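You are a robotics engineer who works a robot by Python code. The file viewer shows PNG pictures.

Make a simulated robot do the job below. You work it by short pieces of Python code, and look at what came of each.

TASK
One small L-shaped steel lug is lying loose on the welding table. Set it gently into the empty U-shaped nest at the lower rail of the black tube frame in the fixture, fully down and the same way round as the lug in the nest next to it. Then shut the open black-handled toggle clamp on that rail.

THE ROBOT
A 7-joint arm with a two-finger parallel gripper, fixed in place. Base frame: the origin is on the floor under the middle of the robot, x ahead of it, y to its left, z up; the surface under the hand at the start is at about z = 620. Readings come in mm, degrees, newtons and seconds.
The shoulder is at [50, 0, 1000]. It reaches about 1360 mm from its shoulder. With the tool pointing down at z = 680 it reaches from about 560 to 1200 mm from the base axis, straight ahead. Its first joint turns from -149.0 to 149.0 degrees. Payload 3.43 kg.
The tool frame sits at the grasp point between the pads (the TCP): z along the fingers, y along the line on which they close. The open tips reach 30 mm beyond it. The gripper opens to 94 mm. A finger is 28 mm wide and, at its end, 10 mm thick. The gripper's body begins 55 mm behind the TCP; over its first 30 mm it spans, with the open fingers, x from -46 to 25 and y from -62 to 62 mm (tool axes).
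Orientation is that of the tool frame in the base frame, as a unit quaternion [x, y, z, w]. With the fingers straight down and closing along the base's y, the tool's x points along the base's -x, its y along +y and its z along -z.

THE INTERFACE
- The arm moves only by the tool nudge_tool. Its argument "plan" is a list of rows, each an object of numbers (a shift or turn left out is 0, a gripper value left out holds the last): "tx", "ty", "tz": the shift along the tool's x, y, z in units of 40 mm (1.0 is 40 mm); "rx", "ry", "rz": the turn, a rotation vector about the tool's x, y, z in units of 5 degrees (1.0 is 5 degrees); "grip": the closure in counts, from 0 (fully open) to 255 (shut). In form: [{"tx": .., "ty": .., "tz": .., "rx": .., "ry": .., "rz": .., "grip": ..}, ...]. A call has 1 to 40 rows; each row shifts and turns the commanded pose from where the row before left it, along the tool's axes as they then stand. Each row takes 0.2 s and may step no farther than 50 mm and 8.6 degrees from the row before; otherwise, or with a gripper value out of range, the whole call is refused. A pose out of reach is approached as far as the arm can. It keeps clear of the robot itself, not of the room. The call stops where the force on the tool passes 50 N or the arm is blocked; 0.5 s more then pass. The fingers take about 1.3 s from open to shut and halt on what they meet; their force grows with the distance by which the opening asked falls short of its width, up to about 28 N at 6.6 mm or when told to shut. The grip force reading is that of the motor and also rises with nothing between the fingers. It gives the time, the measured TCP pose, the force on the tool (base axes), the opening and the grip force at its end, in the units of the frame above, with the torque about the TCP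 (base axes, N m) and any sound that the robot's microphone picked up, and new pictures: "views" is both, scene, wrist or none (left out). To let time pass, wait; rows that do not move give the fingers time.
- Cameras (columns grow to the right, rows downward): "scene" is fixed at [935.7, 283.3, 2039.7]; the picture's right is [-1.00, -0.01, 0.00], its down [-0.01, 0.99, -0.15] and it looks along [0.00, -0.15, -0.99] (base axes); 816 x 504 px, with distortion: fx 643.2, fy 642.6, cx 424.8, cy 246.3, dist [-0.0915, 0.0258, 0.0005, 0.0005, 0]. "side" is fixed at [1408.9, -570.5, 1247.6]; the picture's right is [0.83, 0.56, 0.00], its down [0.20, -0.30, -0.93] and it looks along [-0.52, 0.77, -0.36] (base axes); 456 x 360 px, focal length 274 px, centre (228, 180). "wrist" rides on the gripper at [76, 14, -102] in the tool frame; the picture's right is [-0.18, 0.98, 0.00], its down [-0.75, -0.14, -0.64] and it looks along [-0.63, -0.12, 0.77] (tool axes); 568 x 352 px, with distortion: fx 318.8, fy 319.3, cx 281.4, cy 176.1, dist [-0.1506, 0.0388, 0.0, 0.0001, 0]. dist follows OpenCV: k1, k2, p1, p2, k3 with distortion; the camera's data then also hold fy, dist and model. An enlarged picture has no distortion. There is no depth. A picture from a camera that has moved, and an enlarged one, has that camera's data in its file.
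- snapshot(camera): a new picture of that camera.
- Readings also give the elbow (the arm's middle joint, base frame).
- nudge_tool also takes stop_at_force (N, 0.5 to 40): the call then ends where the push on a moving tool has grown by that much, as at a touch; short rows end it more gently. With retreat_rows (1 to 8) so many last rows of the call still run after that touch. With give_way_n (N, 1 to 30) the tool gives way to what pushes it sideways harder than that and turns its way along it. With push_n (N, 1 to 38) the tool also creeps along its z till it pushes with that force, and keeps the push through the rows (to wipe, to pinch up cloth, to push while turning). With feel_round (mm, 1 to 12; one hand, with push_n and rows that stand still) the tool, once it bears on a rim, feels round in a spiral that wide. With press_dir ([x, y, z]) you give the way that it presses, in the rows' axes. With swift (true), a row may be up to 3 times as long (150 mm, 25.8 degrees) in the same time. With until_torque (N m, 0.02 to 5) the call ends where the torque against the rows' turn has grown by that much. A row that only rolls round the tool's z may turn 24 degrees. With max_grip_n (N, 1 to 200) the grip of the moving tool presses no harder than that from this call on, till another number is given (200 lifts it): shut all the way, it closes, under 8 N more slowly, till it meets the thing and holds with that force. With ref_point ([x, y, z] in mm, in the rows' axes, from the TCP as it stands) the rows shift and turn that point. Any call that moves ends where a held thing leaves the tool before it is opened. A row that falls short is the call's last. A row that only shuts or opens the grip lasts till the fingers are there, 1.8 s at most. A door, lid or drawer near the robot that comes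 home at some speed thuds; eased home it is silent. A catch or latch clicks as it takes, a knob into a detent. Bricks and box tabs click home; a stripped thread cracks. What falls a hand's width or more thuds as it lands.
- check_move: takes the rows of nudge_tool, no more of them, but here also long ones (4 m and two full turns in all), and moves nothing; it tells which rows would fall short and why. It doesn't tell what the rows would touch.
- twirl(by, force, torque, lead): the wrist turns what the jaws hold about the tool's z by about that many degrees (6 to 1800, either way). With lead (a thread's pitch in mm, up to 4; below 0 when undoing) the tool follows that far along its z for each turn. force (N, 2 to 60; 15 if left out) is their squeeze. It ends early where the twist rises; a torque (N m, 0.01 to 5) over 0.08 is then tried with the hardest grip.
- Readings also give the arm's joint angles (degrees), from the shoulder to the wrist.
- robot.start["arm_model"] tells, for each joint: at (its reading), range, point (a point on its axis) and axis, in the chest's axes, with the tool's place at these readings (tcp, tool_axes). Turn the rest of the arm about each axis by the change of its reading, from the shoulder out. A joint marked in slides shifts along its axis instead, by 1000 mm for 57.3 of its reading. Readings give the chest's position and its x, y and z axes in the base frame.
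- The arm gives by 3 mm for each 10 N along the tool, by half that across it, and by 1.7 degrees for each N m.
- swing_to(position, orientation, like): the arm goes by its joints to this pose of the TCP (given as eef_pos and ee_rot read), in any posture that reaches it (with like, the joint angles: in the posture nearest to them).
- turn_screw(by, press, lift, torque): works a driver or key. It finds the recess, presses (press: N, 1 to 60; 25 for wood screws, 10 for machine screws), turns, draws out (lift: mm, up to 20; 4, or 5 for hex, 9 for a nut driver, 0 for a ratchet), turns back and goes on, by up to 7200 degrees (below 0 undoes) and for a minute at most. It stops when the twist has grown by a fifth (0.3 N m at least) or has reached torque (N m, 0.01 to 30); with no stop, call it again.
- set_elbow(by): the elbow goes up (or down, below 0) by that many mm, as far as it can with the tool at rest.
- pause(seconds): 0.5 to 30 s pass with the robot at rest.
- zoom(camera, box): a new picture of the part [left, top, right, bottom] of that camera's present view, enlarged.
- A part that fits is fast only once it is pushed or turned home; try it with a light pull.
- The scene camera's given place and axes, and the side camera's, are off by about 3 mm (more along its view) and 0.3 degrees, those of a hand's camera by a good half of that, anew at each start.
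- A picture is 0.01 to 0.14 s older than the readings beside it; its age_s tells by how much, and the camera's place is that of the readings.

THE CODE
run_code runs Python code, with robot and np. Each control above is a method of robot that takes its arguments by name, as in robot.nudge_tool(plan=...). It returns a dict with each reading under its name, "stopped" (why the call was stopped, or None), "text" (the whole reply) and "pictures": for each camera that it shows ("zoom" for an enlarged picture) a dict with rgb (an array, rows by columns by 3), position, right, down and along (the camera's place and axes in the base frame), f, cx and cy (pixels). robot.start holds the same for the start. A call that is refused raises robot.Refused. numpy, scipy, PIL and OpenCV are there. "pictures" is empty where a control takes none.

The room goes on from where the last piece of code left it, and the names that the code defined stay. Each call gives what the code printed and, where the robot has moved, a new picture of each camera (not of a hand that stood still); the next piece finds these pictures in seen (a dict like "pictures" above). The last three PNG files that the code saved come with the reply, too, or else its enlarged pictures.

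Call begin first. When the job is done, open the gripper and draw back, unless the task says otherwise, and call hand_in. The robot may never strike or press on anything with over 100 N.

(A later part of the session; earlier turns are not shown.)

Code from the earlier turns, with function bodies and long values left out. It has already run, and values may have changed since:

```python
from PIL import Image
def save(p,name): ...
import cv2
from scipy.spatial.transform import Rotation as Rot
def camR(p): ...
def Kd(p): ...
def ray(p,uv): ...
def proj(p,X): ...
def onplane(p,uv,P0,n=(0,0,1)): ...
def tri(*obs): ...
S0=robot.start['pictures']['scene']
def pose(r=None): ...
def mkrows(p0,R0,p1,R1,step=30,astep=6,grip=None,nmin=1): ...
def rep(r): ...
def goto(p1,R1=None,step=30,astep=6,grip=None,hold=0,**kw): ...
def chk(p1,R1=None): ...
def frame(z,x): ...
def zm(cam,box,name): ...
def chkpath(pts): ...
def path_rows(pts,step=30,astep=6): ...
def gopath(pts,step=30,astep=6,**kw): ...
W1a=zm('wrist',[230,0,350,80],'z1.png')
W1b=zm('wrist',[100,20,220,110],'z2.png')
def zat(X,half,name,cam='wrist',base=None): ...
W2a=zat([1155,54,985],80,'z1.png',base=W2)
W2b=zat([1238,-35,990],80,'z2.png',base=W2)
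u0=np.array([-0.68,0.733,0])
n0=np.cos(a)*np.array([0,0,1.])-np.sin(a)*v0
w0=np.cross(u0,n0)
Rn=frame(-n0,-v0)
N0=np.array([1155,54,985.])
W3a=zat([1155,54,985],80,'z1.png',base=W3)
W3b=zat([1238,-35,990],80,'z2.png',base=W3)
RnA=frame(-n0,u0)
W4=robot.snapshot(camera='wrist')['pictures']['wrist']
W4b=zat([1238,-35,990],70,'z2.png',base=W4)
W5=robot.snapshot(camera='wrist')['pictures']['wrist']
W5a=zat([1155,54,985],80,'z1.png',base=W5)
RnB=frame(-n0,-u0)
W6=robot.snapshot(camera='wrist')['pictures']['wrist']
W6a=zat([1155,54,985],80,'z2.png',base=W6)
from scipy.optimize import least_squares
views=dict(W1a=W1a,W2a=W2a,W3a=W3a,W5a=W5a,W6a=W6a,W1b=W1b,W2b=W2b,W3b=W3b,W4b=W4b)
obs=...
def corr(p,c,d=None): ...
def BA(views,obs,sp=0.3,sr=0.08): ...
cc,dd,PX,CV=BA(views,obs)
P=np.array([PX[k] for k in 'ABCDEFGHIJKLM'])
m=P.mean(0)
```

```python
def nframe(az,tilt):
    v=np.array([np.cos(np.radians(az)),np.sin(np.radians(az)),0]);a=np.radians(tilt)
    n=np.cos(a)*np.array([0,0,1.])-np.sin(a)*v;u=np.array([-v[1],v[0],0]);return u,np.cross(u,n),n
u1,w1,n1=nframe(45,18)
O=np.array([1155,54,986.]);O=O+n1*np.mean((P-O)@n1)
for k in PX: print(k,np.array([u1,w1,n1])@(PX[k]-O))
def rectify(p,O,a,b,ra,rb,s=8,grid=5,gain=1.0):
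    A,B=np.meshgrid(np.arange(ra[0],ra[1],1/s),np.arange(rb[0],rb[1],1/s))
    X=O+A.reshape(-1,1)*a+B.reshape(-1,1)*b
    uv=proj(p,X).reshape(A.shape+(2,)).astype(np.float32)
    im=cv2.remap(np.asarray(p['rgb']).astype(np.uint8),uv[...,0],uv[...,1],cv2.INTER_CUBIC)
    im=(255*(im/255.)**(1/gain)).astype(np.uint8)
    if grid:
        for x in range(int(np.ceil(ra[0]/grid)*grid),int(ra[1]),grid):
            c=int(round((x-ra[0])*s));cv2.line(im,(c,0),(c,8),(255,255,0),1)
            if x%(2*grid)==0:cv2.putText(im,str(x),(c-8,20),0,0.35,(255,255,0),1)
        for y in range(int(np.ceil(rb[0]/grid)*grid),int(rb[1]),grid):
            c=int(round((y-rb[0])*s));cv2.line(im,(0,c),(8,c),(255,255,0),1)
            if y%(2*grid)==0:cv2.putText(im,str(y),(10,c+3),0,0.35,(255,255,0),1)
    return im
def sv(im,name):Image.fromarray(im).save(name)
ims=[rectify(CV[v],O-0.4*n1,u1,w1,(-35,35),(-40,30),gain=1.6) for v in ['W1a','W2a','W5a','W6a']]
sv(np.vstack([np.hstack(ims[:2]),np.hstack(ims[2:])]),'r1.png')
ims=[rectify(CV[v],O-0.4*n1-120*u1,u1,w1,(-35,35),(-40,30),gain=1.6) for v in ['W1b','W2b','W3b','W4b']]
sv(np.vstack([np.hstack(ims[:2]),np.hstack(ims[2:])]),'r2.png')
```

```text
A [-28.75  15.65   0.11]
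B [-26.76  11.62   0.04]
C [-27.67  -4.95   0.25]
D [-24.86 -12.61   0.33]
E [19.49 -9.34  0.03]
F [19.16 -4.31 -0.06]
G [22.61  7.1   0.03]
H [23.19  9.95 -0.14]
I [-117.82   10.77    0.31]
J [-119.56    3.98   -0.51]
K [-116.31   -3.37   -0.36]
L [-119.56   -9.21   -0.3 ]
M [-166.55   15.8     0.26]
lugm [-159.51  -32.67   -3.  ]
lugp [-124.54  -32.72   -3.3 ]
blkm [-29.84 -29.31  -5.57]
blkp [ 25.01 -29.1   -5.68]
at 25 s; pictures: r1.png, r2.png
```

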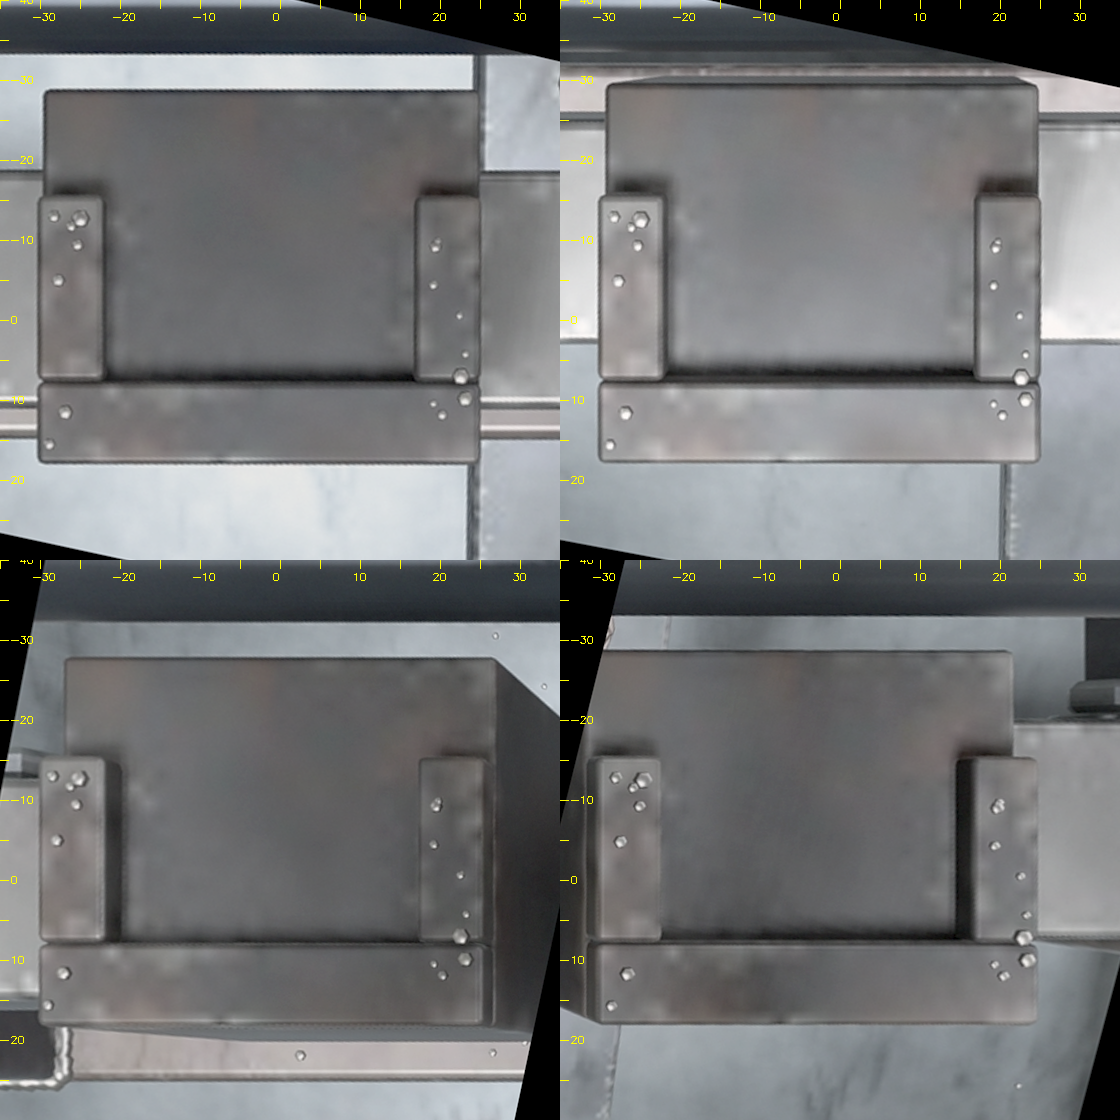

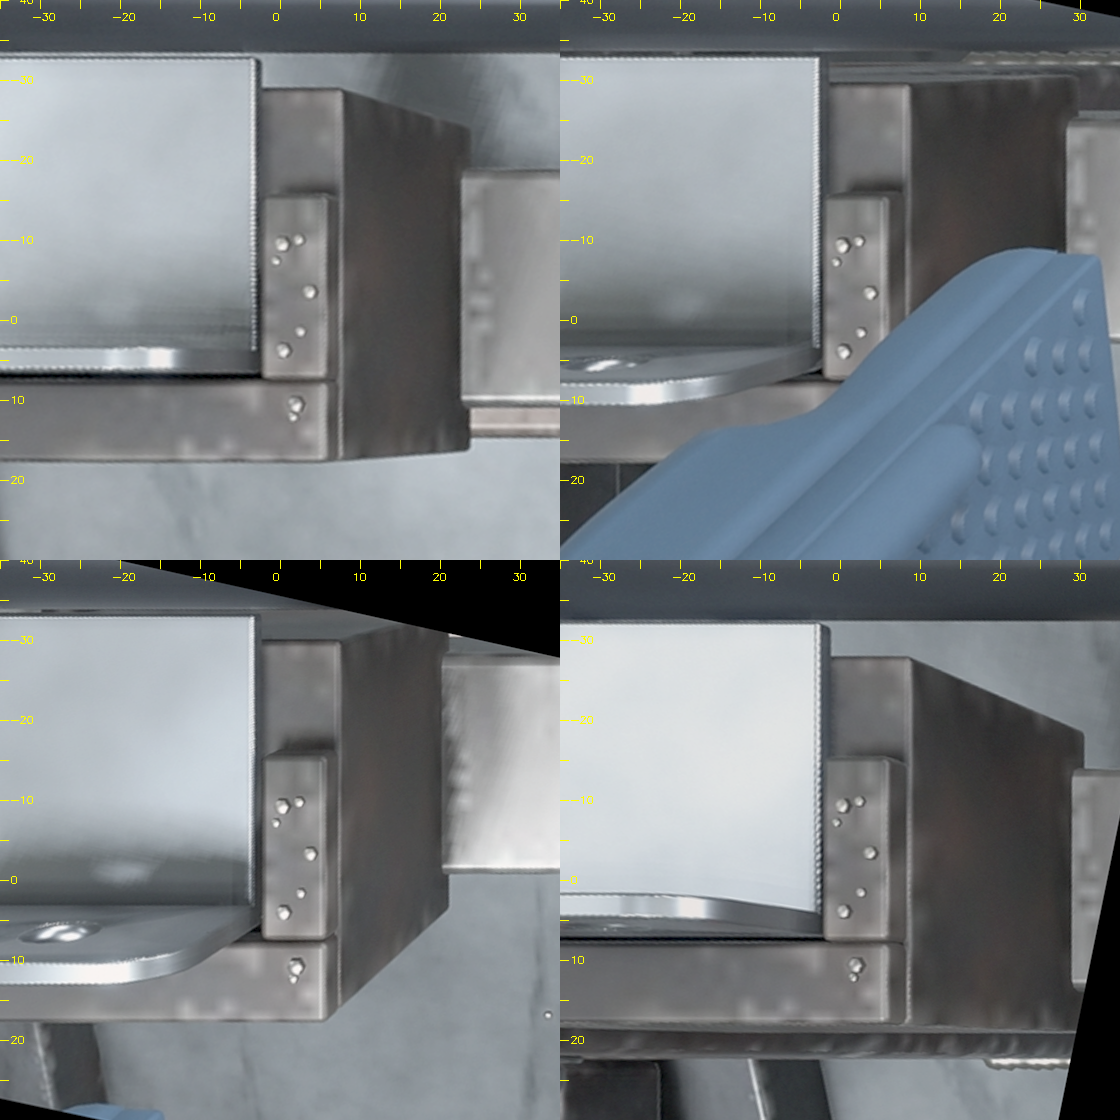

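```python
Dz=zm('side',[0,170,280,360],'z1.png')
im=np.asarray(Dz['rgb']).astype(np.uint8).copy()
im=cv2.resize(im,None,fx=2,fy=2,interpolation=cv2.INTER_CUBIC)
for uv,col in [((508,275),(255,0,0)),((471,170),(0,255,0)),((474,90),(0,0,255)),((568,150),(255,255,0))]:
    for z in range(0,1001,100):
        X=onplane(S0,uv,float(z));q=proj(Dz,X)[0]*2
        if abs(q).max()<3000:
            cv2.circle(im,(int(q[0]),int(q[1])),3,col,-1);cv2.putText(im,str(z),(int(q[0])+4,int(q[1])),0,0.4,col,1)
    print(uv,onplane(S0,uv,600.))
sv(im,'z1.png')
```

```text
(508, 275) [750.54 131.44 600.  ]
(471, 170) [ 834.73 -110.99  600.  ]
(474, 90) [ 827.95 -306.7   600.  ]
(568, 150) [ 608.45 -163.15  600.  ]
at 25 s; pictures: z1.png
```

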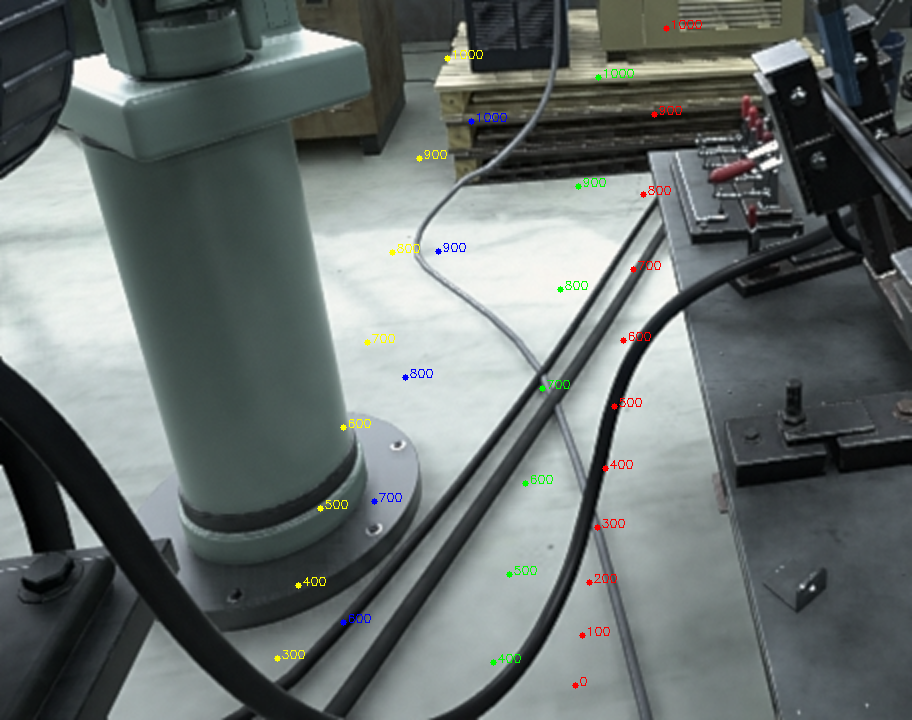

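```python
f0=np.array([-0.985,-0.173,0]);f0/=np.linalg.norm(f0)
Rp=frame([0,0,-1],np.cross(f0,[0,0,-1]))
r=gopath([([1140,10,1105],None),([1050,-130,1105],Rp)],step=25)
r=gopath([([1050,-130,900],Rp)],step=30,stop_at_force=None) if False else gopath([([1050,-130,880],Rp)],step=30)
```

```text
t 27.3 p [1048.2 -130.7 1104.1] z [-0.002, 0.001, -1.0] x [0.168, -0.986, -0.002] F [0.3, -0.5, 0.2] T [0.03, -0.01, 0.03] w 94.0 gf 0.1 stop None
t 29.4 p [1049.  -129.1  875.6] z [0.004, 0.007, -1.0] x [0.171, -0.985, -0.007] F [0.4, -0.4, 0.1] T [0.0, -0.01, -0.01] w 94.0 gf 0.0 stop None
at 29 s; pictures: scene, wrist, side
```

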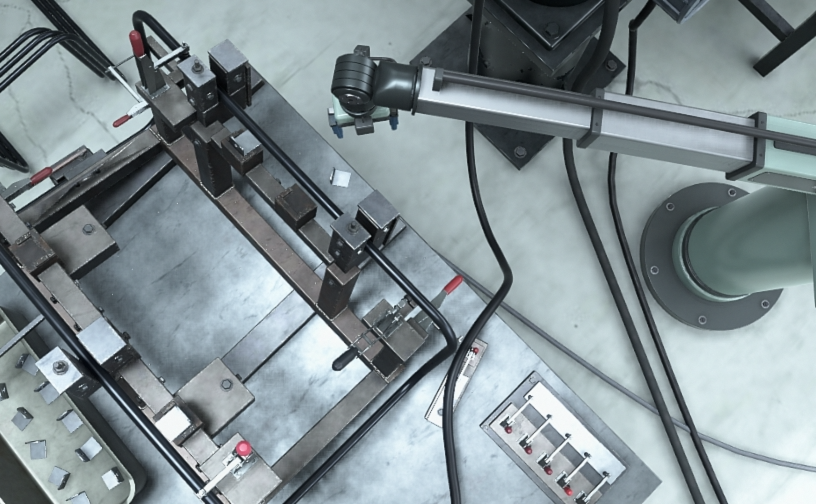

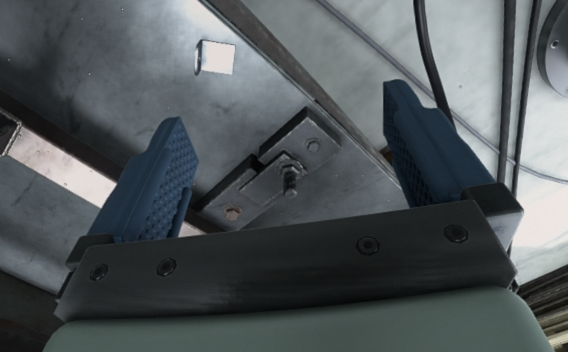

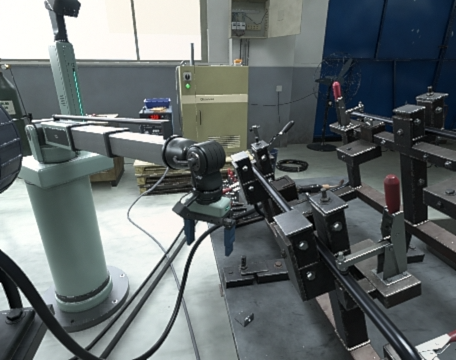

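```python
def settle(t=0.5):
    return rep(robot.pause(seconds=t))
settle()
r=gopath([([1075,-120,720],Rp)],step=20)
settle()
W7=robot.snapshot(camera='wrist')['pictures']['wrist']
W7a=zat([1130,-80,630],60,'z1.png',base=W7)
```

```text
t 29.9 p [1049.4 -128.7  876.9] z [0.004, 0.007, -1.0] x [0.171, -0.985, -0.007] F [-0.8, 0.2, -0.5] T [0.0, 0.02, 0.03] w 94.0 gf 0.0 stop None
t 31.8 p [1077.7 -120.9  723. ] z [0.001, 0.004, -1.0] x [0.176, -0.984, -0.004] F [-0.1, 0.4, 0.0] T [-0.01, -0.02, -0.02] w 94.0 gf 0.1 stop None
t 32.3 p [1077.7 -121.   723.2] z [0.001, 0.004, -1.0] x [0.176, -0.984, -0.004] F [-0.8, 0.2, 0.2] T [0.0, 0.0, 0.03] w 94.0 gf 0.1 stop None
at 32 s; pictures: scene, wrist, side, z1.png
```

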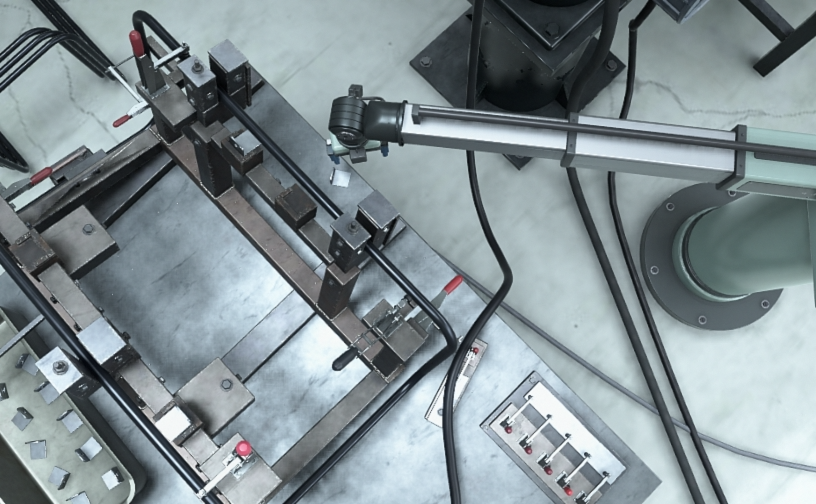

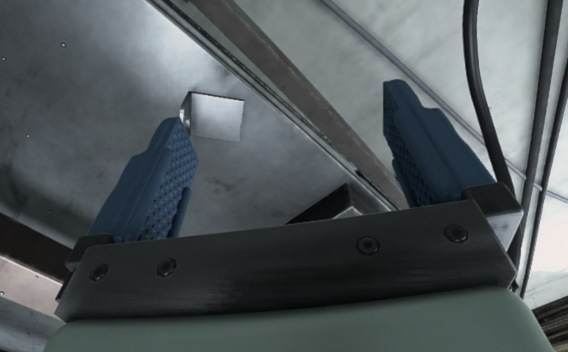

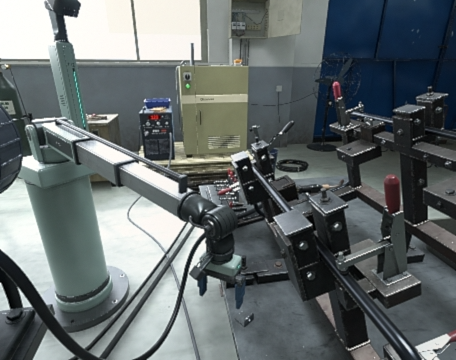

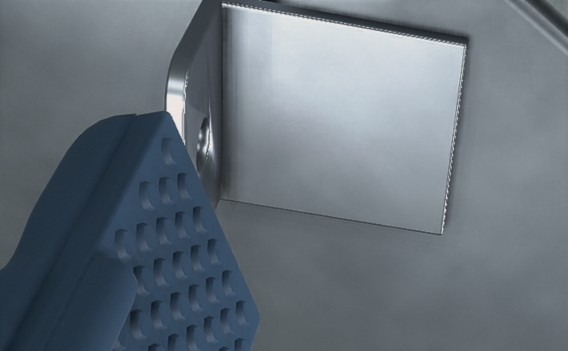

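```python
print(proj(S0,[1077.7,-121,923]))
r=gopath([([1085,-120,700],Rp),([1120,-115,700],Rp)],step=12,stop_at_force=8)
settle()
W8=robot.snapshot(camera='wrist')['pictures']['wrist']
W8a=zat([1130,-80,632],75,'z1.png',base=W8)
Sx=zm('scene',[270,80,410,200],'z2.png')
```

```text
[[349.99 116.07]]
t 35.1 p [1118.5 -115.1  699.6] z [0.0, -0.006, -1.0] x [0.176, -0.984, 0.006] F [-0.7, -0.1, 0.1] T [0.0, 0.03, 0.01] w 94.0 gf 0.1 stop None
t 35.6 p [1118.4 -115.   699.6] z [0.0, -0.006, -1.0] x [0.176, -0.984, 0.006] F [-0.3, 0.1, 1.3] T [0.01, -0.04, -0.02] w 94.0 gf 0.0 stop None
at 36 s; pictures: scene, wrist, side, z1.png, z2.png
```

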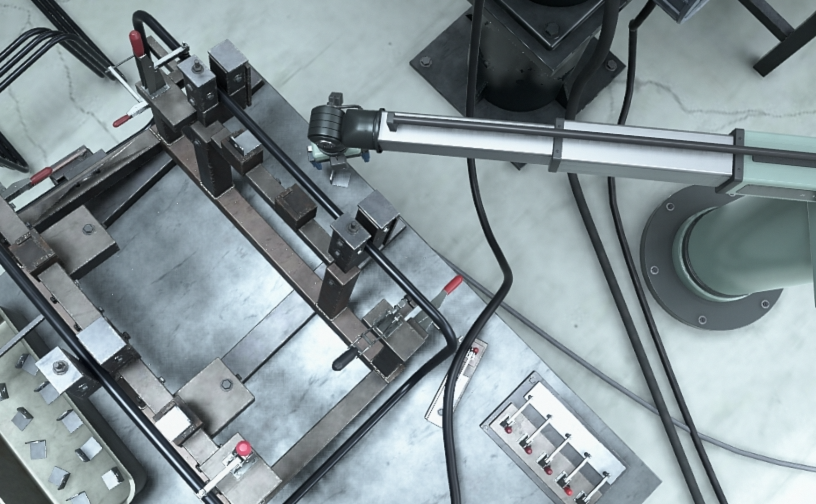

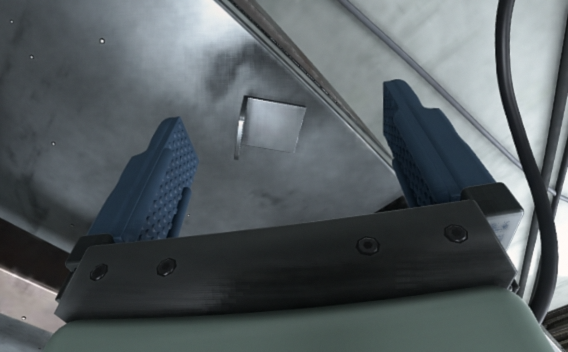

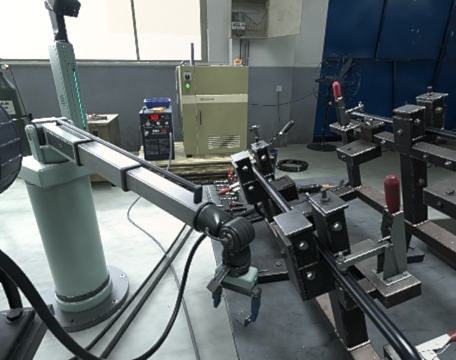

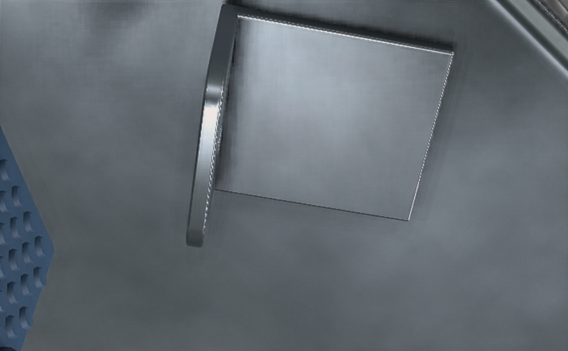

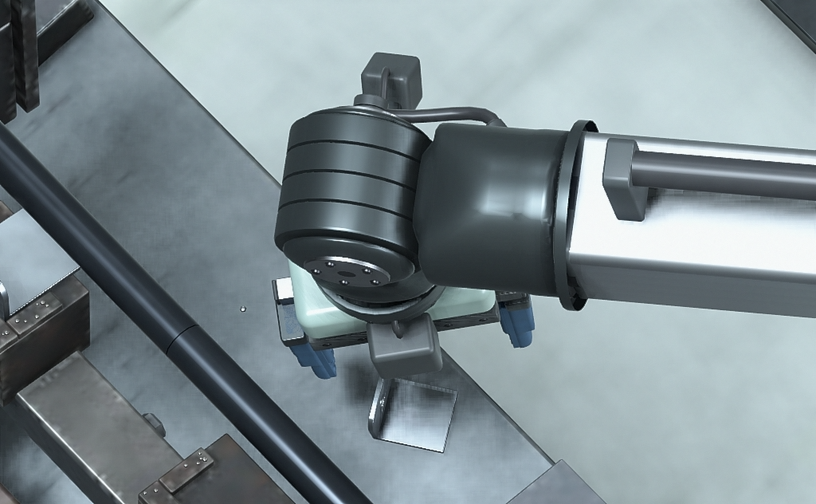

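```python
r=gopath([([1147,-88,700],Rp)],step=8,stop_at_force=8)
settle()
W9=robot.snapshot(camera='wrist')['pictures']['wrist']
W9a=zat([1130,-80,635],80,'z1.png',base=W9)
for uv7,uv8 in [((466,45),(453,53)),((442,234),(409,220)),((222,4),(237,16)),((219,200),(215,189))]:
    print(tri((corr(W7a,cc),uv7),(corr(W8a,cc),uv8)))
```

```text
t 37.7 p [1147.1  -85.8  698.9] z [0.0, -0.006, -1.0] x [0.176, -0.984, 0.006] F [0.2, -0.1, 0.4] T [0.01, 0.0, -0.01] w 94.0 gf 0.1 stop None
t 38.2 p [1147.   -85.8  698.9] z [0.0, -0.006, -1.0] x [0.176, -0.984, 0.006] F [-0.2, -0.1, -0.4] T [0.03, 0.0, -0.04] w 94.0 gf 0.1 stop None
(array([1103.17, -101.06,  622.83]), array([0.34, 0.34]))
(array([1109.96,  -67.79,  623.6 ]), array([0.22, 0.22]))
(array([1138.44, -108.23,  623.42]), array([0.35, 0.35]))
(array([1144.53,  -76.42,  626.17]), array([0.13, 0.13]))
at 38 s; pictures: scene, wrist, side, z1.png
```

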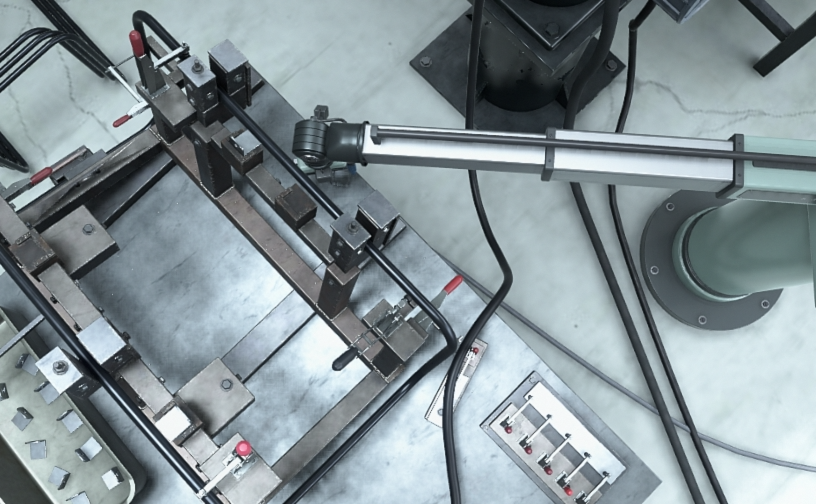

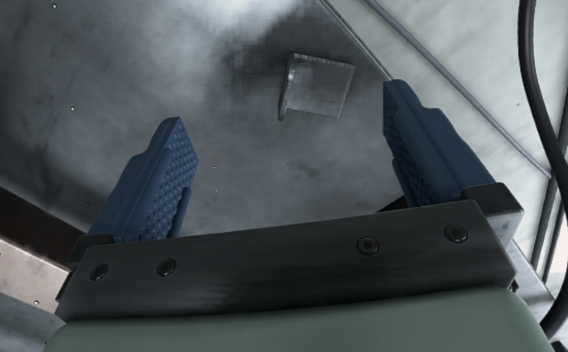

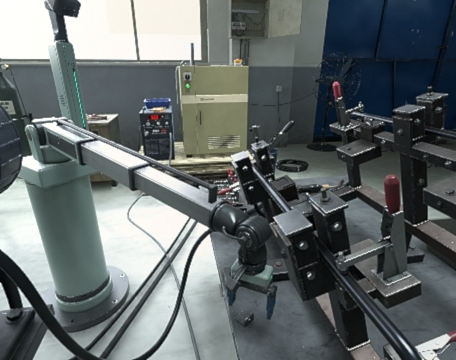

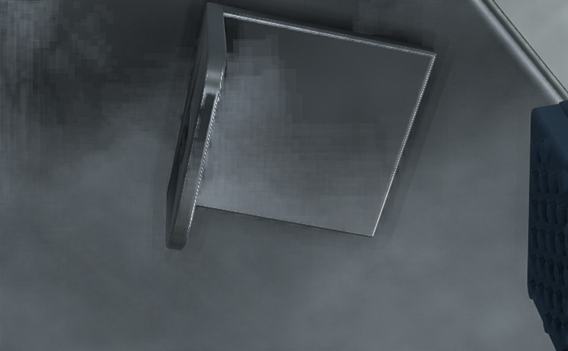

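```python
LV=[corr(p,cc) for p in (W7a,W8a,W9a)]
LC=[]
for uvs in [((466,45),(453,53),(434,55)),((442,234),(409,220),(373,236)),((222,4),(237,16),(223,14))]:
    X,e=tri(*zip(LV,uvs));print(X,e);LC.append(X)
f1=LC[0]-LC[2];print(np.linalg.norm(f1),np.degrees(np.arctan2(f1[1],f1[0])));g1=LC[1]-LC[0];print(np.linalg.norm(g1),np.degrees(np.arctan2(g1[1],g1[0])))
azl=191.3
f1=np.array([np.cos(np.radians(azl)),np.sin(np.radians(azl)),0]);x1=np.cross(f1,[0,0,-1])
L0=(LC[0]+LC[1])/2-37.5*f1;L0[2]=623.2;print(L0)
ims=[rectify(p,L0,f1,-x1,(-15,45),(-25,35),gain=1.4) for p in LV]
sv(np.hstack(ims),'r1.png')
# upright of seated lug, seen on its inner face plane
ims=[rectify(CV[v],O-142*u1+3.3*w1-6.2*n1,u1,-n1,(-30,30),(-50,10),gain=1.4) for v in ['W2b','W3b']]
ims.append(rectify(LV[0],L0+1.5*f1-[0,0,3],-x1,np.array([0,0,-1.]),(-30,30),(-50,10),gain=1.4))
sv(np.hstack(ims),'r2.png')
```

```text
[1103.55  -96.69  615.04] [1.06 0.96 0.86]
[1110.65  -62.07  615.93] [0.98 0.96 0.88]
[1140.33 -104.01  615.25] [1.03 0.86 0.77]
37.50096202512603 168.7531849334825
35.35298738743906 78.41758982488973
[1143.87  -72.03  623.2 ]
at 38 s; pictures: r1.png, r2.png
```

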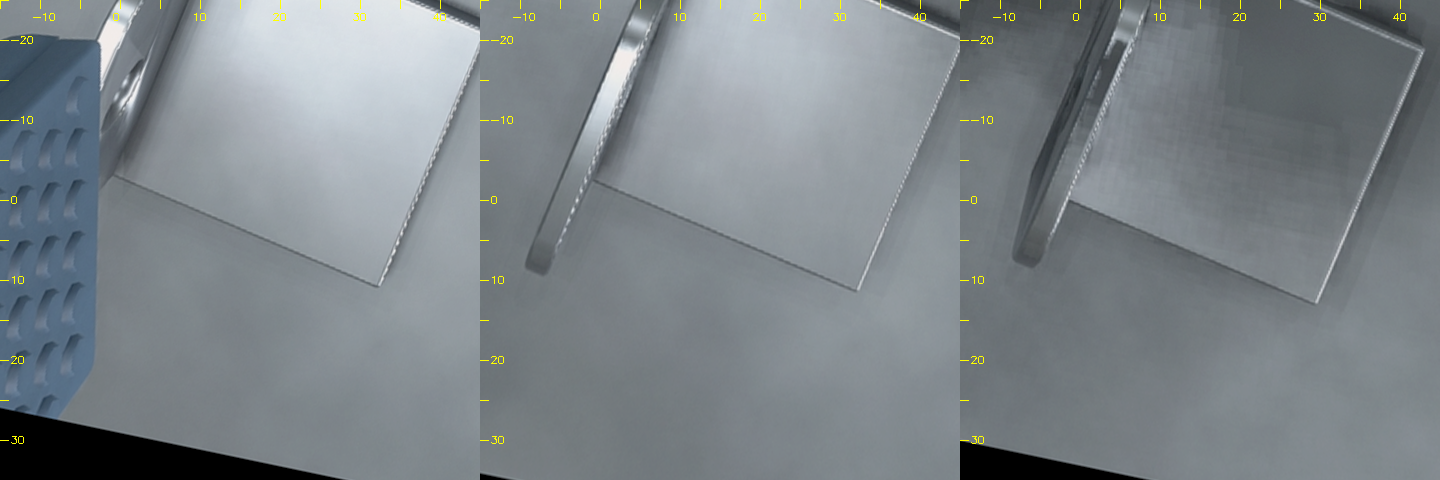

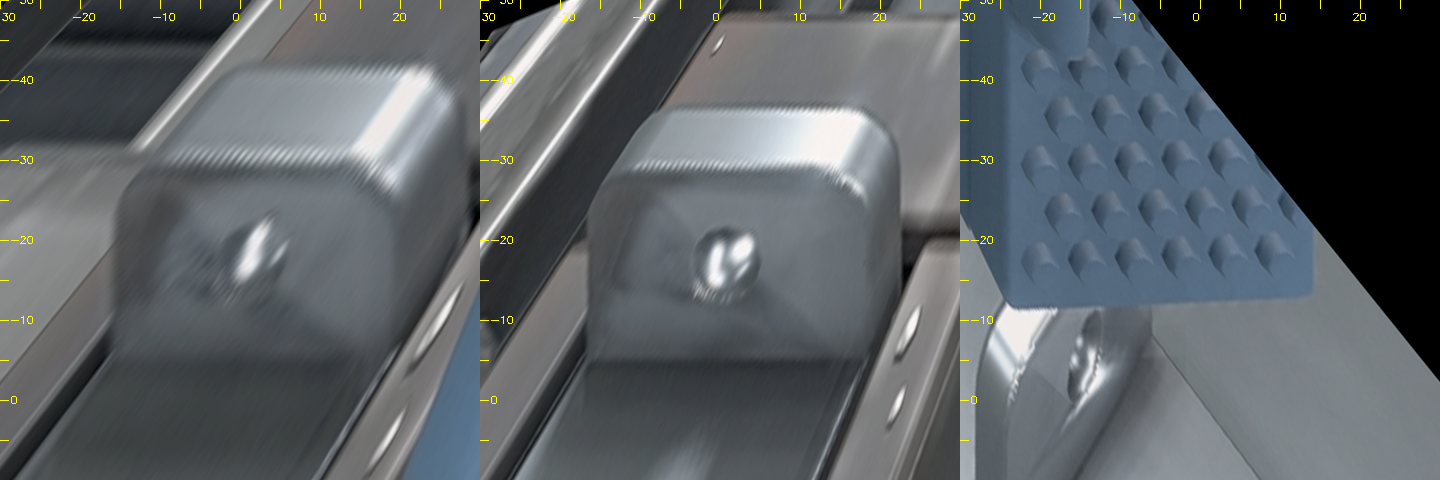

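```python
azl=168.7
f1=np.array([np.cos(np.radians(azl)),np.sin(np.radians(azl)),0]);x1=np.cross(f1,[0,0,-1])
Rp=frame([0,0,-1],x1)
L0=(LC[0]+LC[1])/2-38*f1;print(L0)
r=gopath([([L0[0],L0[1]-2,690],Rp)],step=8,astep=3,stop_at_force=8)
r=rep(robot.nudge_tool(plan=[{'grip':170}]))
settle()
W10=robot.snapshot(camera='wrist')['pictures']['wrist']
W10a=zat([1135,-84,640],100,'z1.png',base=W10)
```

```text
[1144.36  -86.83  615.48]
t 40.3 p [1144.4  -89.3  690.5] z [0.001, 0.008, -1.0] x [-0.201, -0.98, -0.008] F [0.0, -0.5, 0.9] T [0.01, 0.0, -0.05] w 94.0 gf 0.1 stop None
t 41.5 p [1144.4  -89.3  690.6] z [0.001, 0.006, -1.0] x [-0.201, -0.98, -0.006] F [-0.1, -0.1, 0.2] T [0.0, 0.01, -0.01] w 30.9 gf 0.0 stop None
t 42.0 p [1144.4  -89.3  690.6] z [0.001, 0.006, -1.0] x [-0.201, -0.98, -0.006] F [0.5, 0.0, -0.6] T [0.04, 0.0, -0.02] w 30.9 gf 0.1 stop None
at 42 s; pictures: scene, wrist, side, z1.png
```

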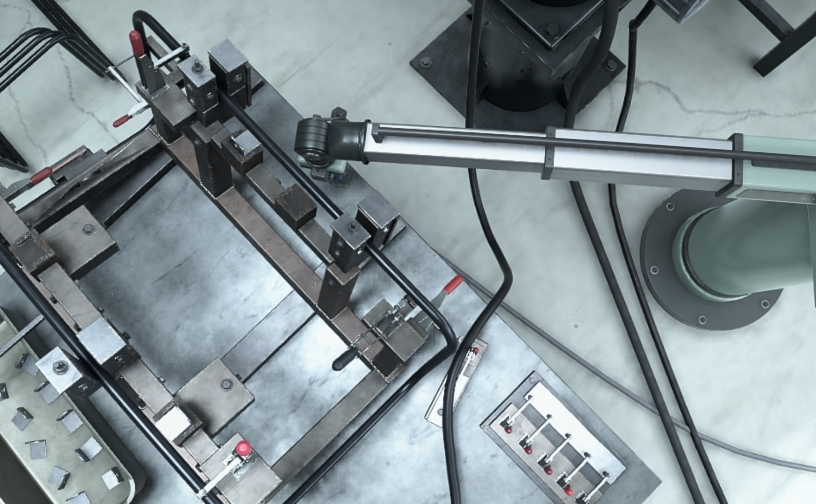

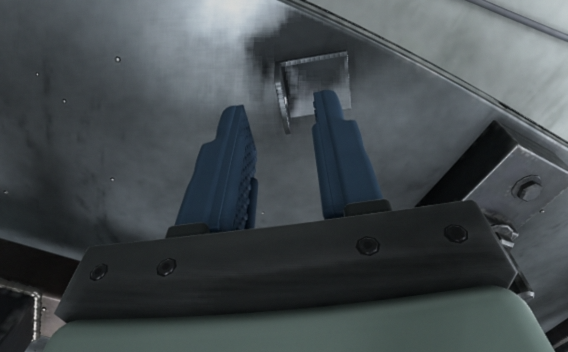

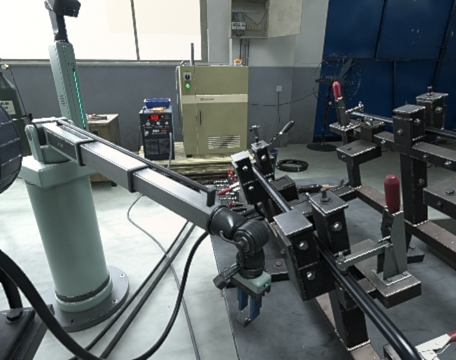

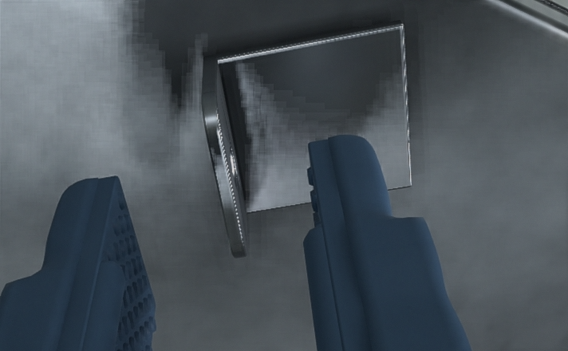

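```python
LV=[corr(p,cc) for p in (W7a,W8a,W9a,W10a)]
LC=[]
for uvs in [((466,45),(453,53),(434,55),(402,28)),((442,234),(409,220),(373,236),(411,186)),((222,4),(237,16),(223,14),(218,62))]:
    X,e=tri(*zip(LV,uvs));print(X,e);LC.append(X)
    print('   z618:',[onplane(p,uv,618.).round(1).tolist() for p,uv in zip(LV,uvs)])
L0=(LC[0]+LC[1])/2-38*f1;print(L0)
r=gopath([([L0[0],L0[1],664],Rp)],step=5,stop_at_force=4)
settle()
p,R=pose()
r=goto(p+[0,0,-24],step=1.0,stop_at_force=2.5)
settle()
```

```text
[1103.87  -96.34  614.65] [1.03 1.32 0.64 1.11]
   z618: [[1103.8, -99.0, 618.0], [1102.8, -98.2, 618.0], [1104.4, -96.9, 618.0], [1105.1, -97.1, 618.0]]
[1110.98  -61.88  615.81] [0.9  1.31 0.71 1.04]
   z618: [[1110.9, -64.3, 618.0], [1109.8, -63.6, 618.0], [1111.3, -62.3, 618.0], [1112.0, -62.8, 618.0]]
[1140.61 -103.99  615.38] [0.92 1.15 0.7  0.9 ]
   z618: [[1140.1, -106.1, 618.0], [1139.1, -105.3, 618.0], [1140.6, -104.1, 618.0], [1141.1, -104.7, 618.0]]
[1144.69  -86.56  615.23]
t 43.6 p [1145.1  -87.8  664.4] z [0.003, -0.003, -1.0] x [-0.201, -0.98, 0.003] F [0.2, -0.3, 0.3] T [0.03, -0.01, -0.02] w 30.9 gf 0.1 stop None
t 44.1 p [1145.   -87.8  664.4] z [0.001, -0.002, -1.0] x [-0.201, -0.98, 0.001] F [-0.2, 0.9, 0.2] T [-0.03, 0.01, 0.0] w 30.9 gf 0.0 stop None
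t 47.4 p [1146.1  -85.9  652.8] z [0.001, -0.002, -1.0] x [-0.201, -0.98, 0.001] F [-0.1, -1.7, 0.2] T [0.01, 0.0, 0.0] w 30.9 gf 0.0 stop stopped in row 14: the force on the tool changed by as much as was asked; the commanded pose now lies on the row's line, as far along as the tool got
t 47.9 p [1144.2  -87.3  653.8] z [0.001, -0.002, -1.0] x [-0.201, -0.98, 0.001] F [0.5, 0.1, 0.3] T [-0.02, 0.02, -0.02] w 30.9 gf 0.0 stop None
at 48 s; pictures: scene, wrist, side
```

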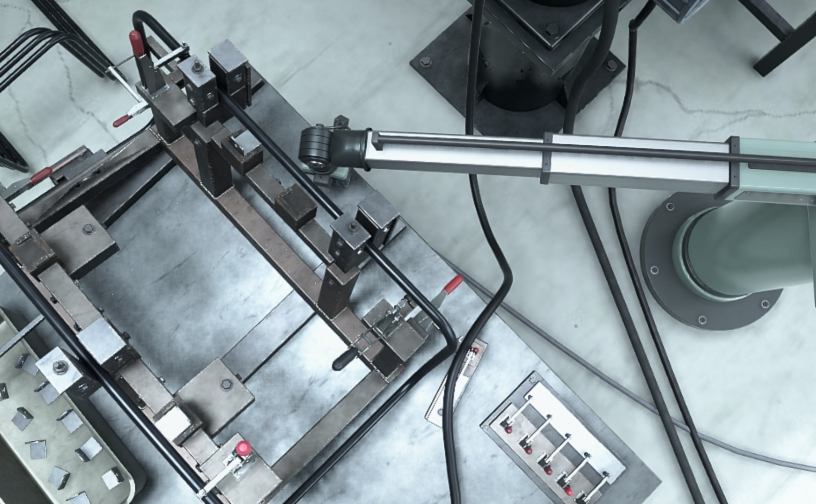

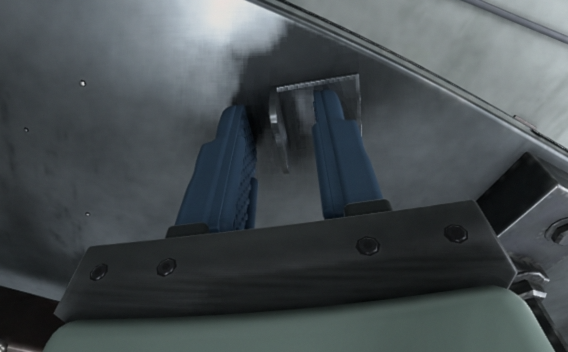

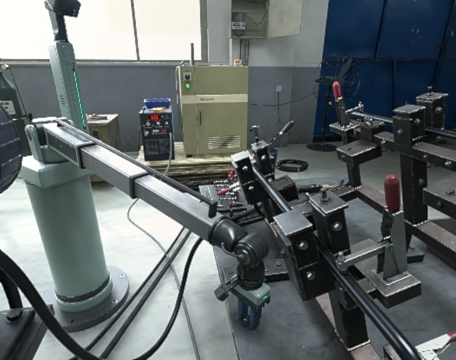

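```python
def nudge(d,hold=3,n=1,rot=None,**kw):
    p,R=pose();t=R.T@np.array(d,float)/40/n
    row=dict(tx=float(t[0]),ty=float(t[1]),tz=float(t[2]))
    if rot is not None:
        q=R.T@np.array(rot,float)/5/n;row.update(rx=float(q[0]),ry=float(q[1]),rz=float(q[2]))
    return rep(robot.nudge_tool(plan=[dict(row) for _ in range(n)]+[{'tx':0}]*hold,**kw))
for i in range(8):
    r=nudge([0,0,-1],hold=4)
    if r['contact_force'][2]>2.5:break
W11=robot.snapshot(camera='wrist')['pictures']['wrist']
W11a=zat([1135,-84,630],90,'z1.png',base=W11)
```

```text
t 49.1 p [1143.8  -86.4  653.8] z [0.001, -0.002, -1.0] x [-0.201, -0.98, 0.001] F [0.0, -0.8, 3.0] T [0.04, 0.03, -0.01] w 30.9 gf 0.0 stop None
at 49 s; pictures: scene, wrist, side, z1.png
```

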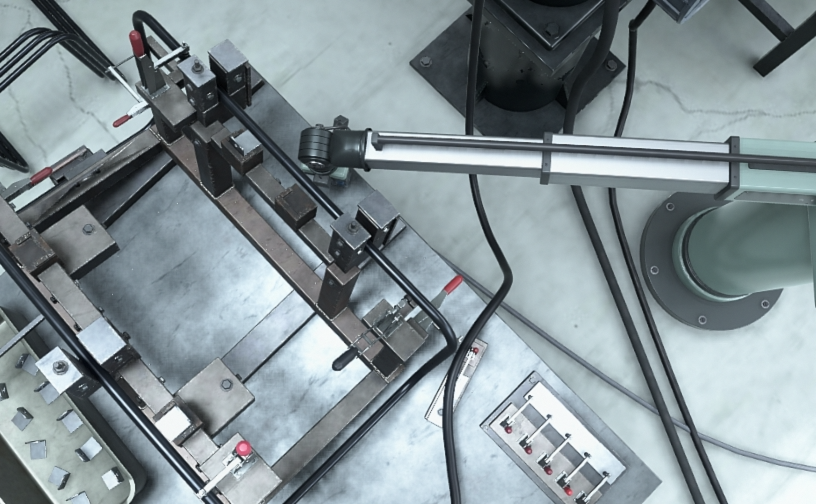

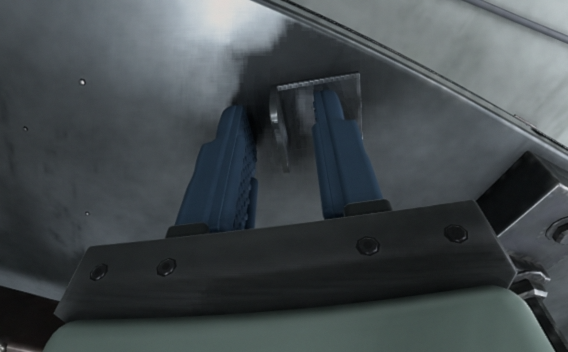

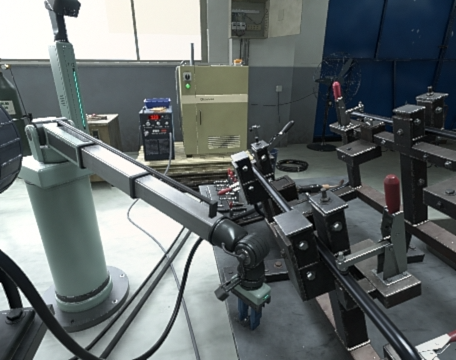

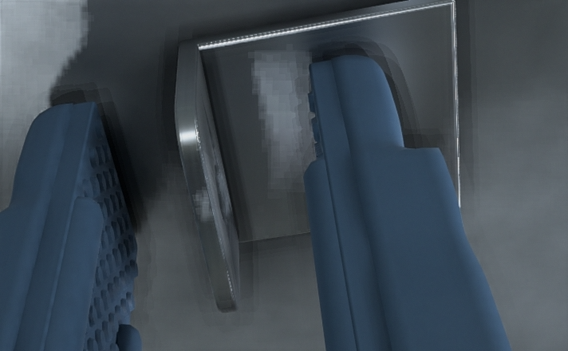

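```python
p,R=pose()
def tocam(pic,r=None):
    p,R=pose(r);q=dict(pic);q['position']=R.T@(np.array(pic['position'])-p)
    for k in('right','down','along'):q[k]=R.T@np.array(pic[k])
    return q
T11=tocam(corr(W11a,cc));T11r=tocam(W11a)
print(T11r['position'],T11r['along'],T11['position'])
for T in (T11,T11r):
    print([onplane(T,uv,30.).round(1).tolist() for uv in [(199,48),(451,3),(240,241),(311,65),(95,102)]])
ex,ey,ez=np.eye(3)
sv(rectify(T11,np.array([0,0,30.]),ey,-ex,(-35,45),(-30,30),s=10,gain=1.6),'r1.png')
for q,uv in zip(LV+[corr(W11a,cc)],[(222,4),(237,16),(223,14),(218,62),(199,48)]):print(onplane(q,uv,623.8))
```

```text
[  76.82   12.88 -100.92] [-0.63 -0.12  0.77] [ 76.5   12.55 -99.32]
[[20.8, -0.2, 30.0], [20.8, 34.8, 30.0], [-12.8, -0.0, 30.0], [15.4, 15.0, 30.0], [15.4, -16.8, 30.0]]
[[19.6, 0.3, 30.0], [19.6, 35.9, 30.0], [-14.6, 0.5, 30.0], [14.1, 15.7, 30.0], [14.1, -16.5, 30.0]]
[1138.25 -108.79  623.8 ]
[1138.43 -108.01  623.8 ]
[1140.79 -105.97  623.8 ]
[1140.26 -106.64  623.8 ]
[1139.85 -106.83  623.8 ]
at 49 s; pictures: r1.png
```

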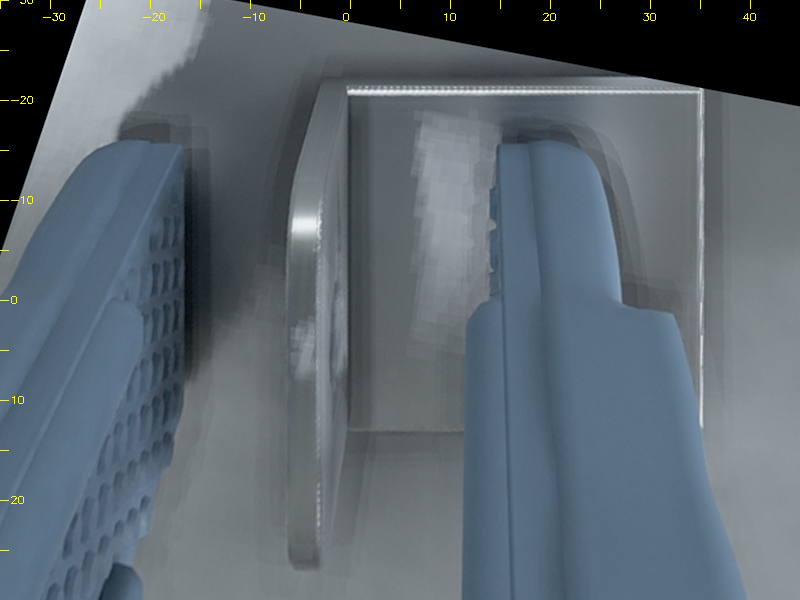

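```python
s=robot.snapshot(camera='wrist');print(s.keys(),s['text'])
r=nudge([0,0,7.7],n=3,hold=0)
p,R=pose()
r=nudge(R@np.array([2.5,-0.8,0]),n=2,hold=4,views='wrist')
print(tocam(r['pictures']['wrist'])['position'])
r=settle()
W12=robot.snapshot(camera='wrist')['pictures']['wrist']
print(tocam(W12)['position'],W12['position'])
W12a=zm('wrist',[210,55,390,167],'z1.png')
```

```text
dict_keys(['stopped', 'text', 'taken', 'pictures']) taken
t 50.0 p [1146.4  -87.5  660.6] z [0.003, -0.003, -1.0] x [-0.201, -0.98, 0.003] F [-0.3, -0.7, -0.4] T [0.0, 0.02, 0.0] w 30.9 gf 0.0 stop None
t 51.3 p [1145.6  -89.9  660.7] z [0.001, -0.002, -1.0] x [-0.201, -0.98, 0.001] F [0.6, 0.3, -0.6] T [-0.03, 0.04, 0.0] w 30.9 gf 0.0 stop None
[  76.73   13.92 -101.92]
t 51.8 p [1145.6  -89.9  660.7] z [0.001, -0.002, -1.0] x [-0.201, -0.98, 0.001] F [-0.6, -0.2, 0.6] T [0.01, 0.0, 0.0] w 30.9 gf 0.0 stop None
[  76.73   13.92 -101.92] [1116.4 -162.1  762.7]
at 52 s; pictures: scene, wrist, side, z1.png
```

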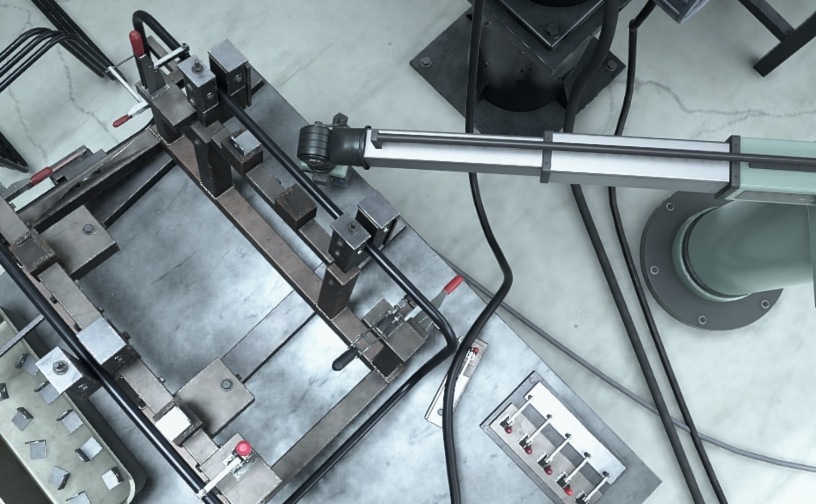

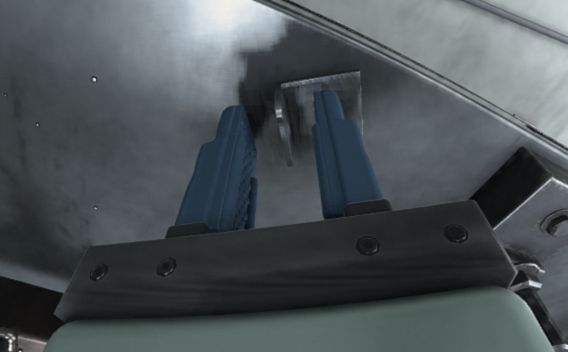

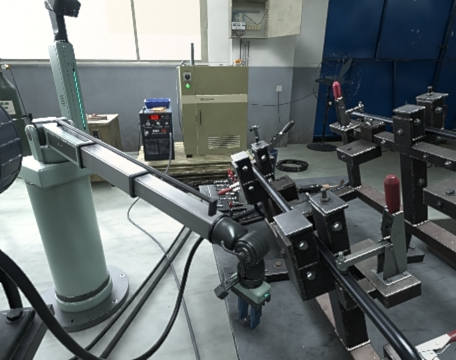

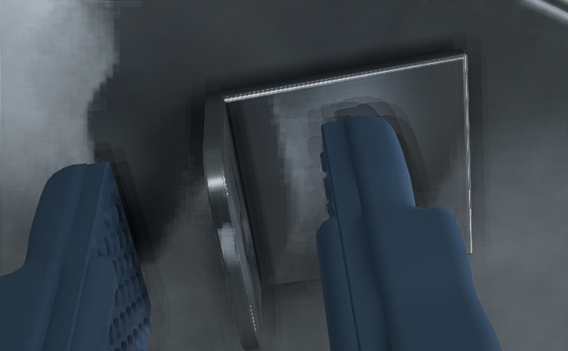

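```python
Tfix={k:tocam(W12)[k] for k in('right','down','along')};Tfix['position']=np.array([76,14,-102.])
print(Tfix)
def tc(pic):
    q=dict(pic);q.update(Tfix);return q
print([onplane(tc(W12a),uv,37.).round(1).tolist() for uv in [(225,101),(464,56),(260,285)]],[onplane(tc(W12a),uv,30.).round(1).tolist() for uv in [(322,124),(110,162)]])
r=rep(robot.nudge_tool(plan=[{'grip':g} for g in (185,200,215,225,235,245,255)]+[{'grip':255}]*4,max_grip_n=200))
settle()
W13a=zm('wrist',[210,55,390,167],'z1.png')
```

```text
{'right': array([-0.18,  0.98,  0.  ]), 'down': array([-0.75, -0.14, -0.64]), 'along': array([-0.63, -0.12,  0.77]), 'position': array([  76.,   14., -102.])}
[[15.9, 2.8, 37.0], [16.3, 38.7, 37.0], [-18.4, 2.7, 37.0]] [[12.8, 16.7, 30.0], [12.6, -15.5, 30.0]]
t 55.1 p [1145.6  -89.9  661.1] z [0.001, -0.002, -1.0] x [-0.2, -0.98, 0.001] F [0.1, 0.0, 0.9] T [0.03, 0.03, 0.01] w 1.9 gf 27.5 stop None
t 55.6 p [1145.6  -89.9  661.1] z [0.001, -0.002, -1.0] x [-0.201, -0.98, 0.001] F [-0.4, -0.3, 0.8] T [0.01, 0.09, 0.04] w 1.9 gf 27.8 stop None
at 56 s; pictures: scene, wrist, side, z1.png
```

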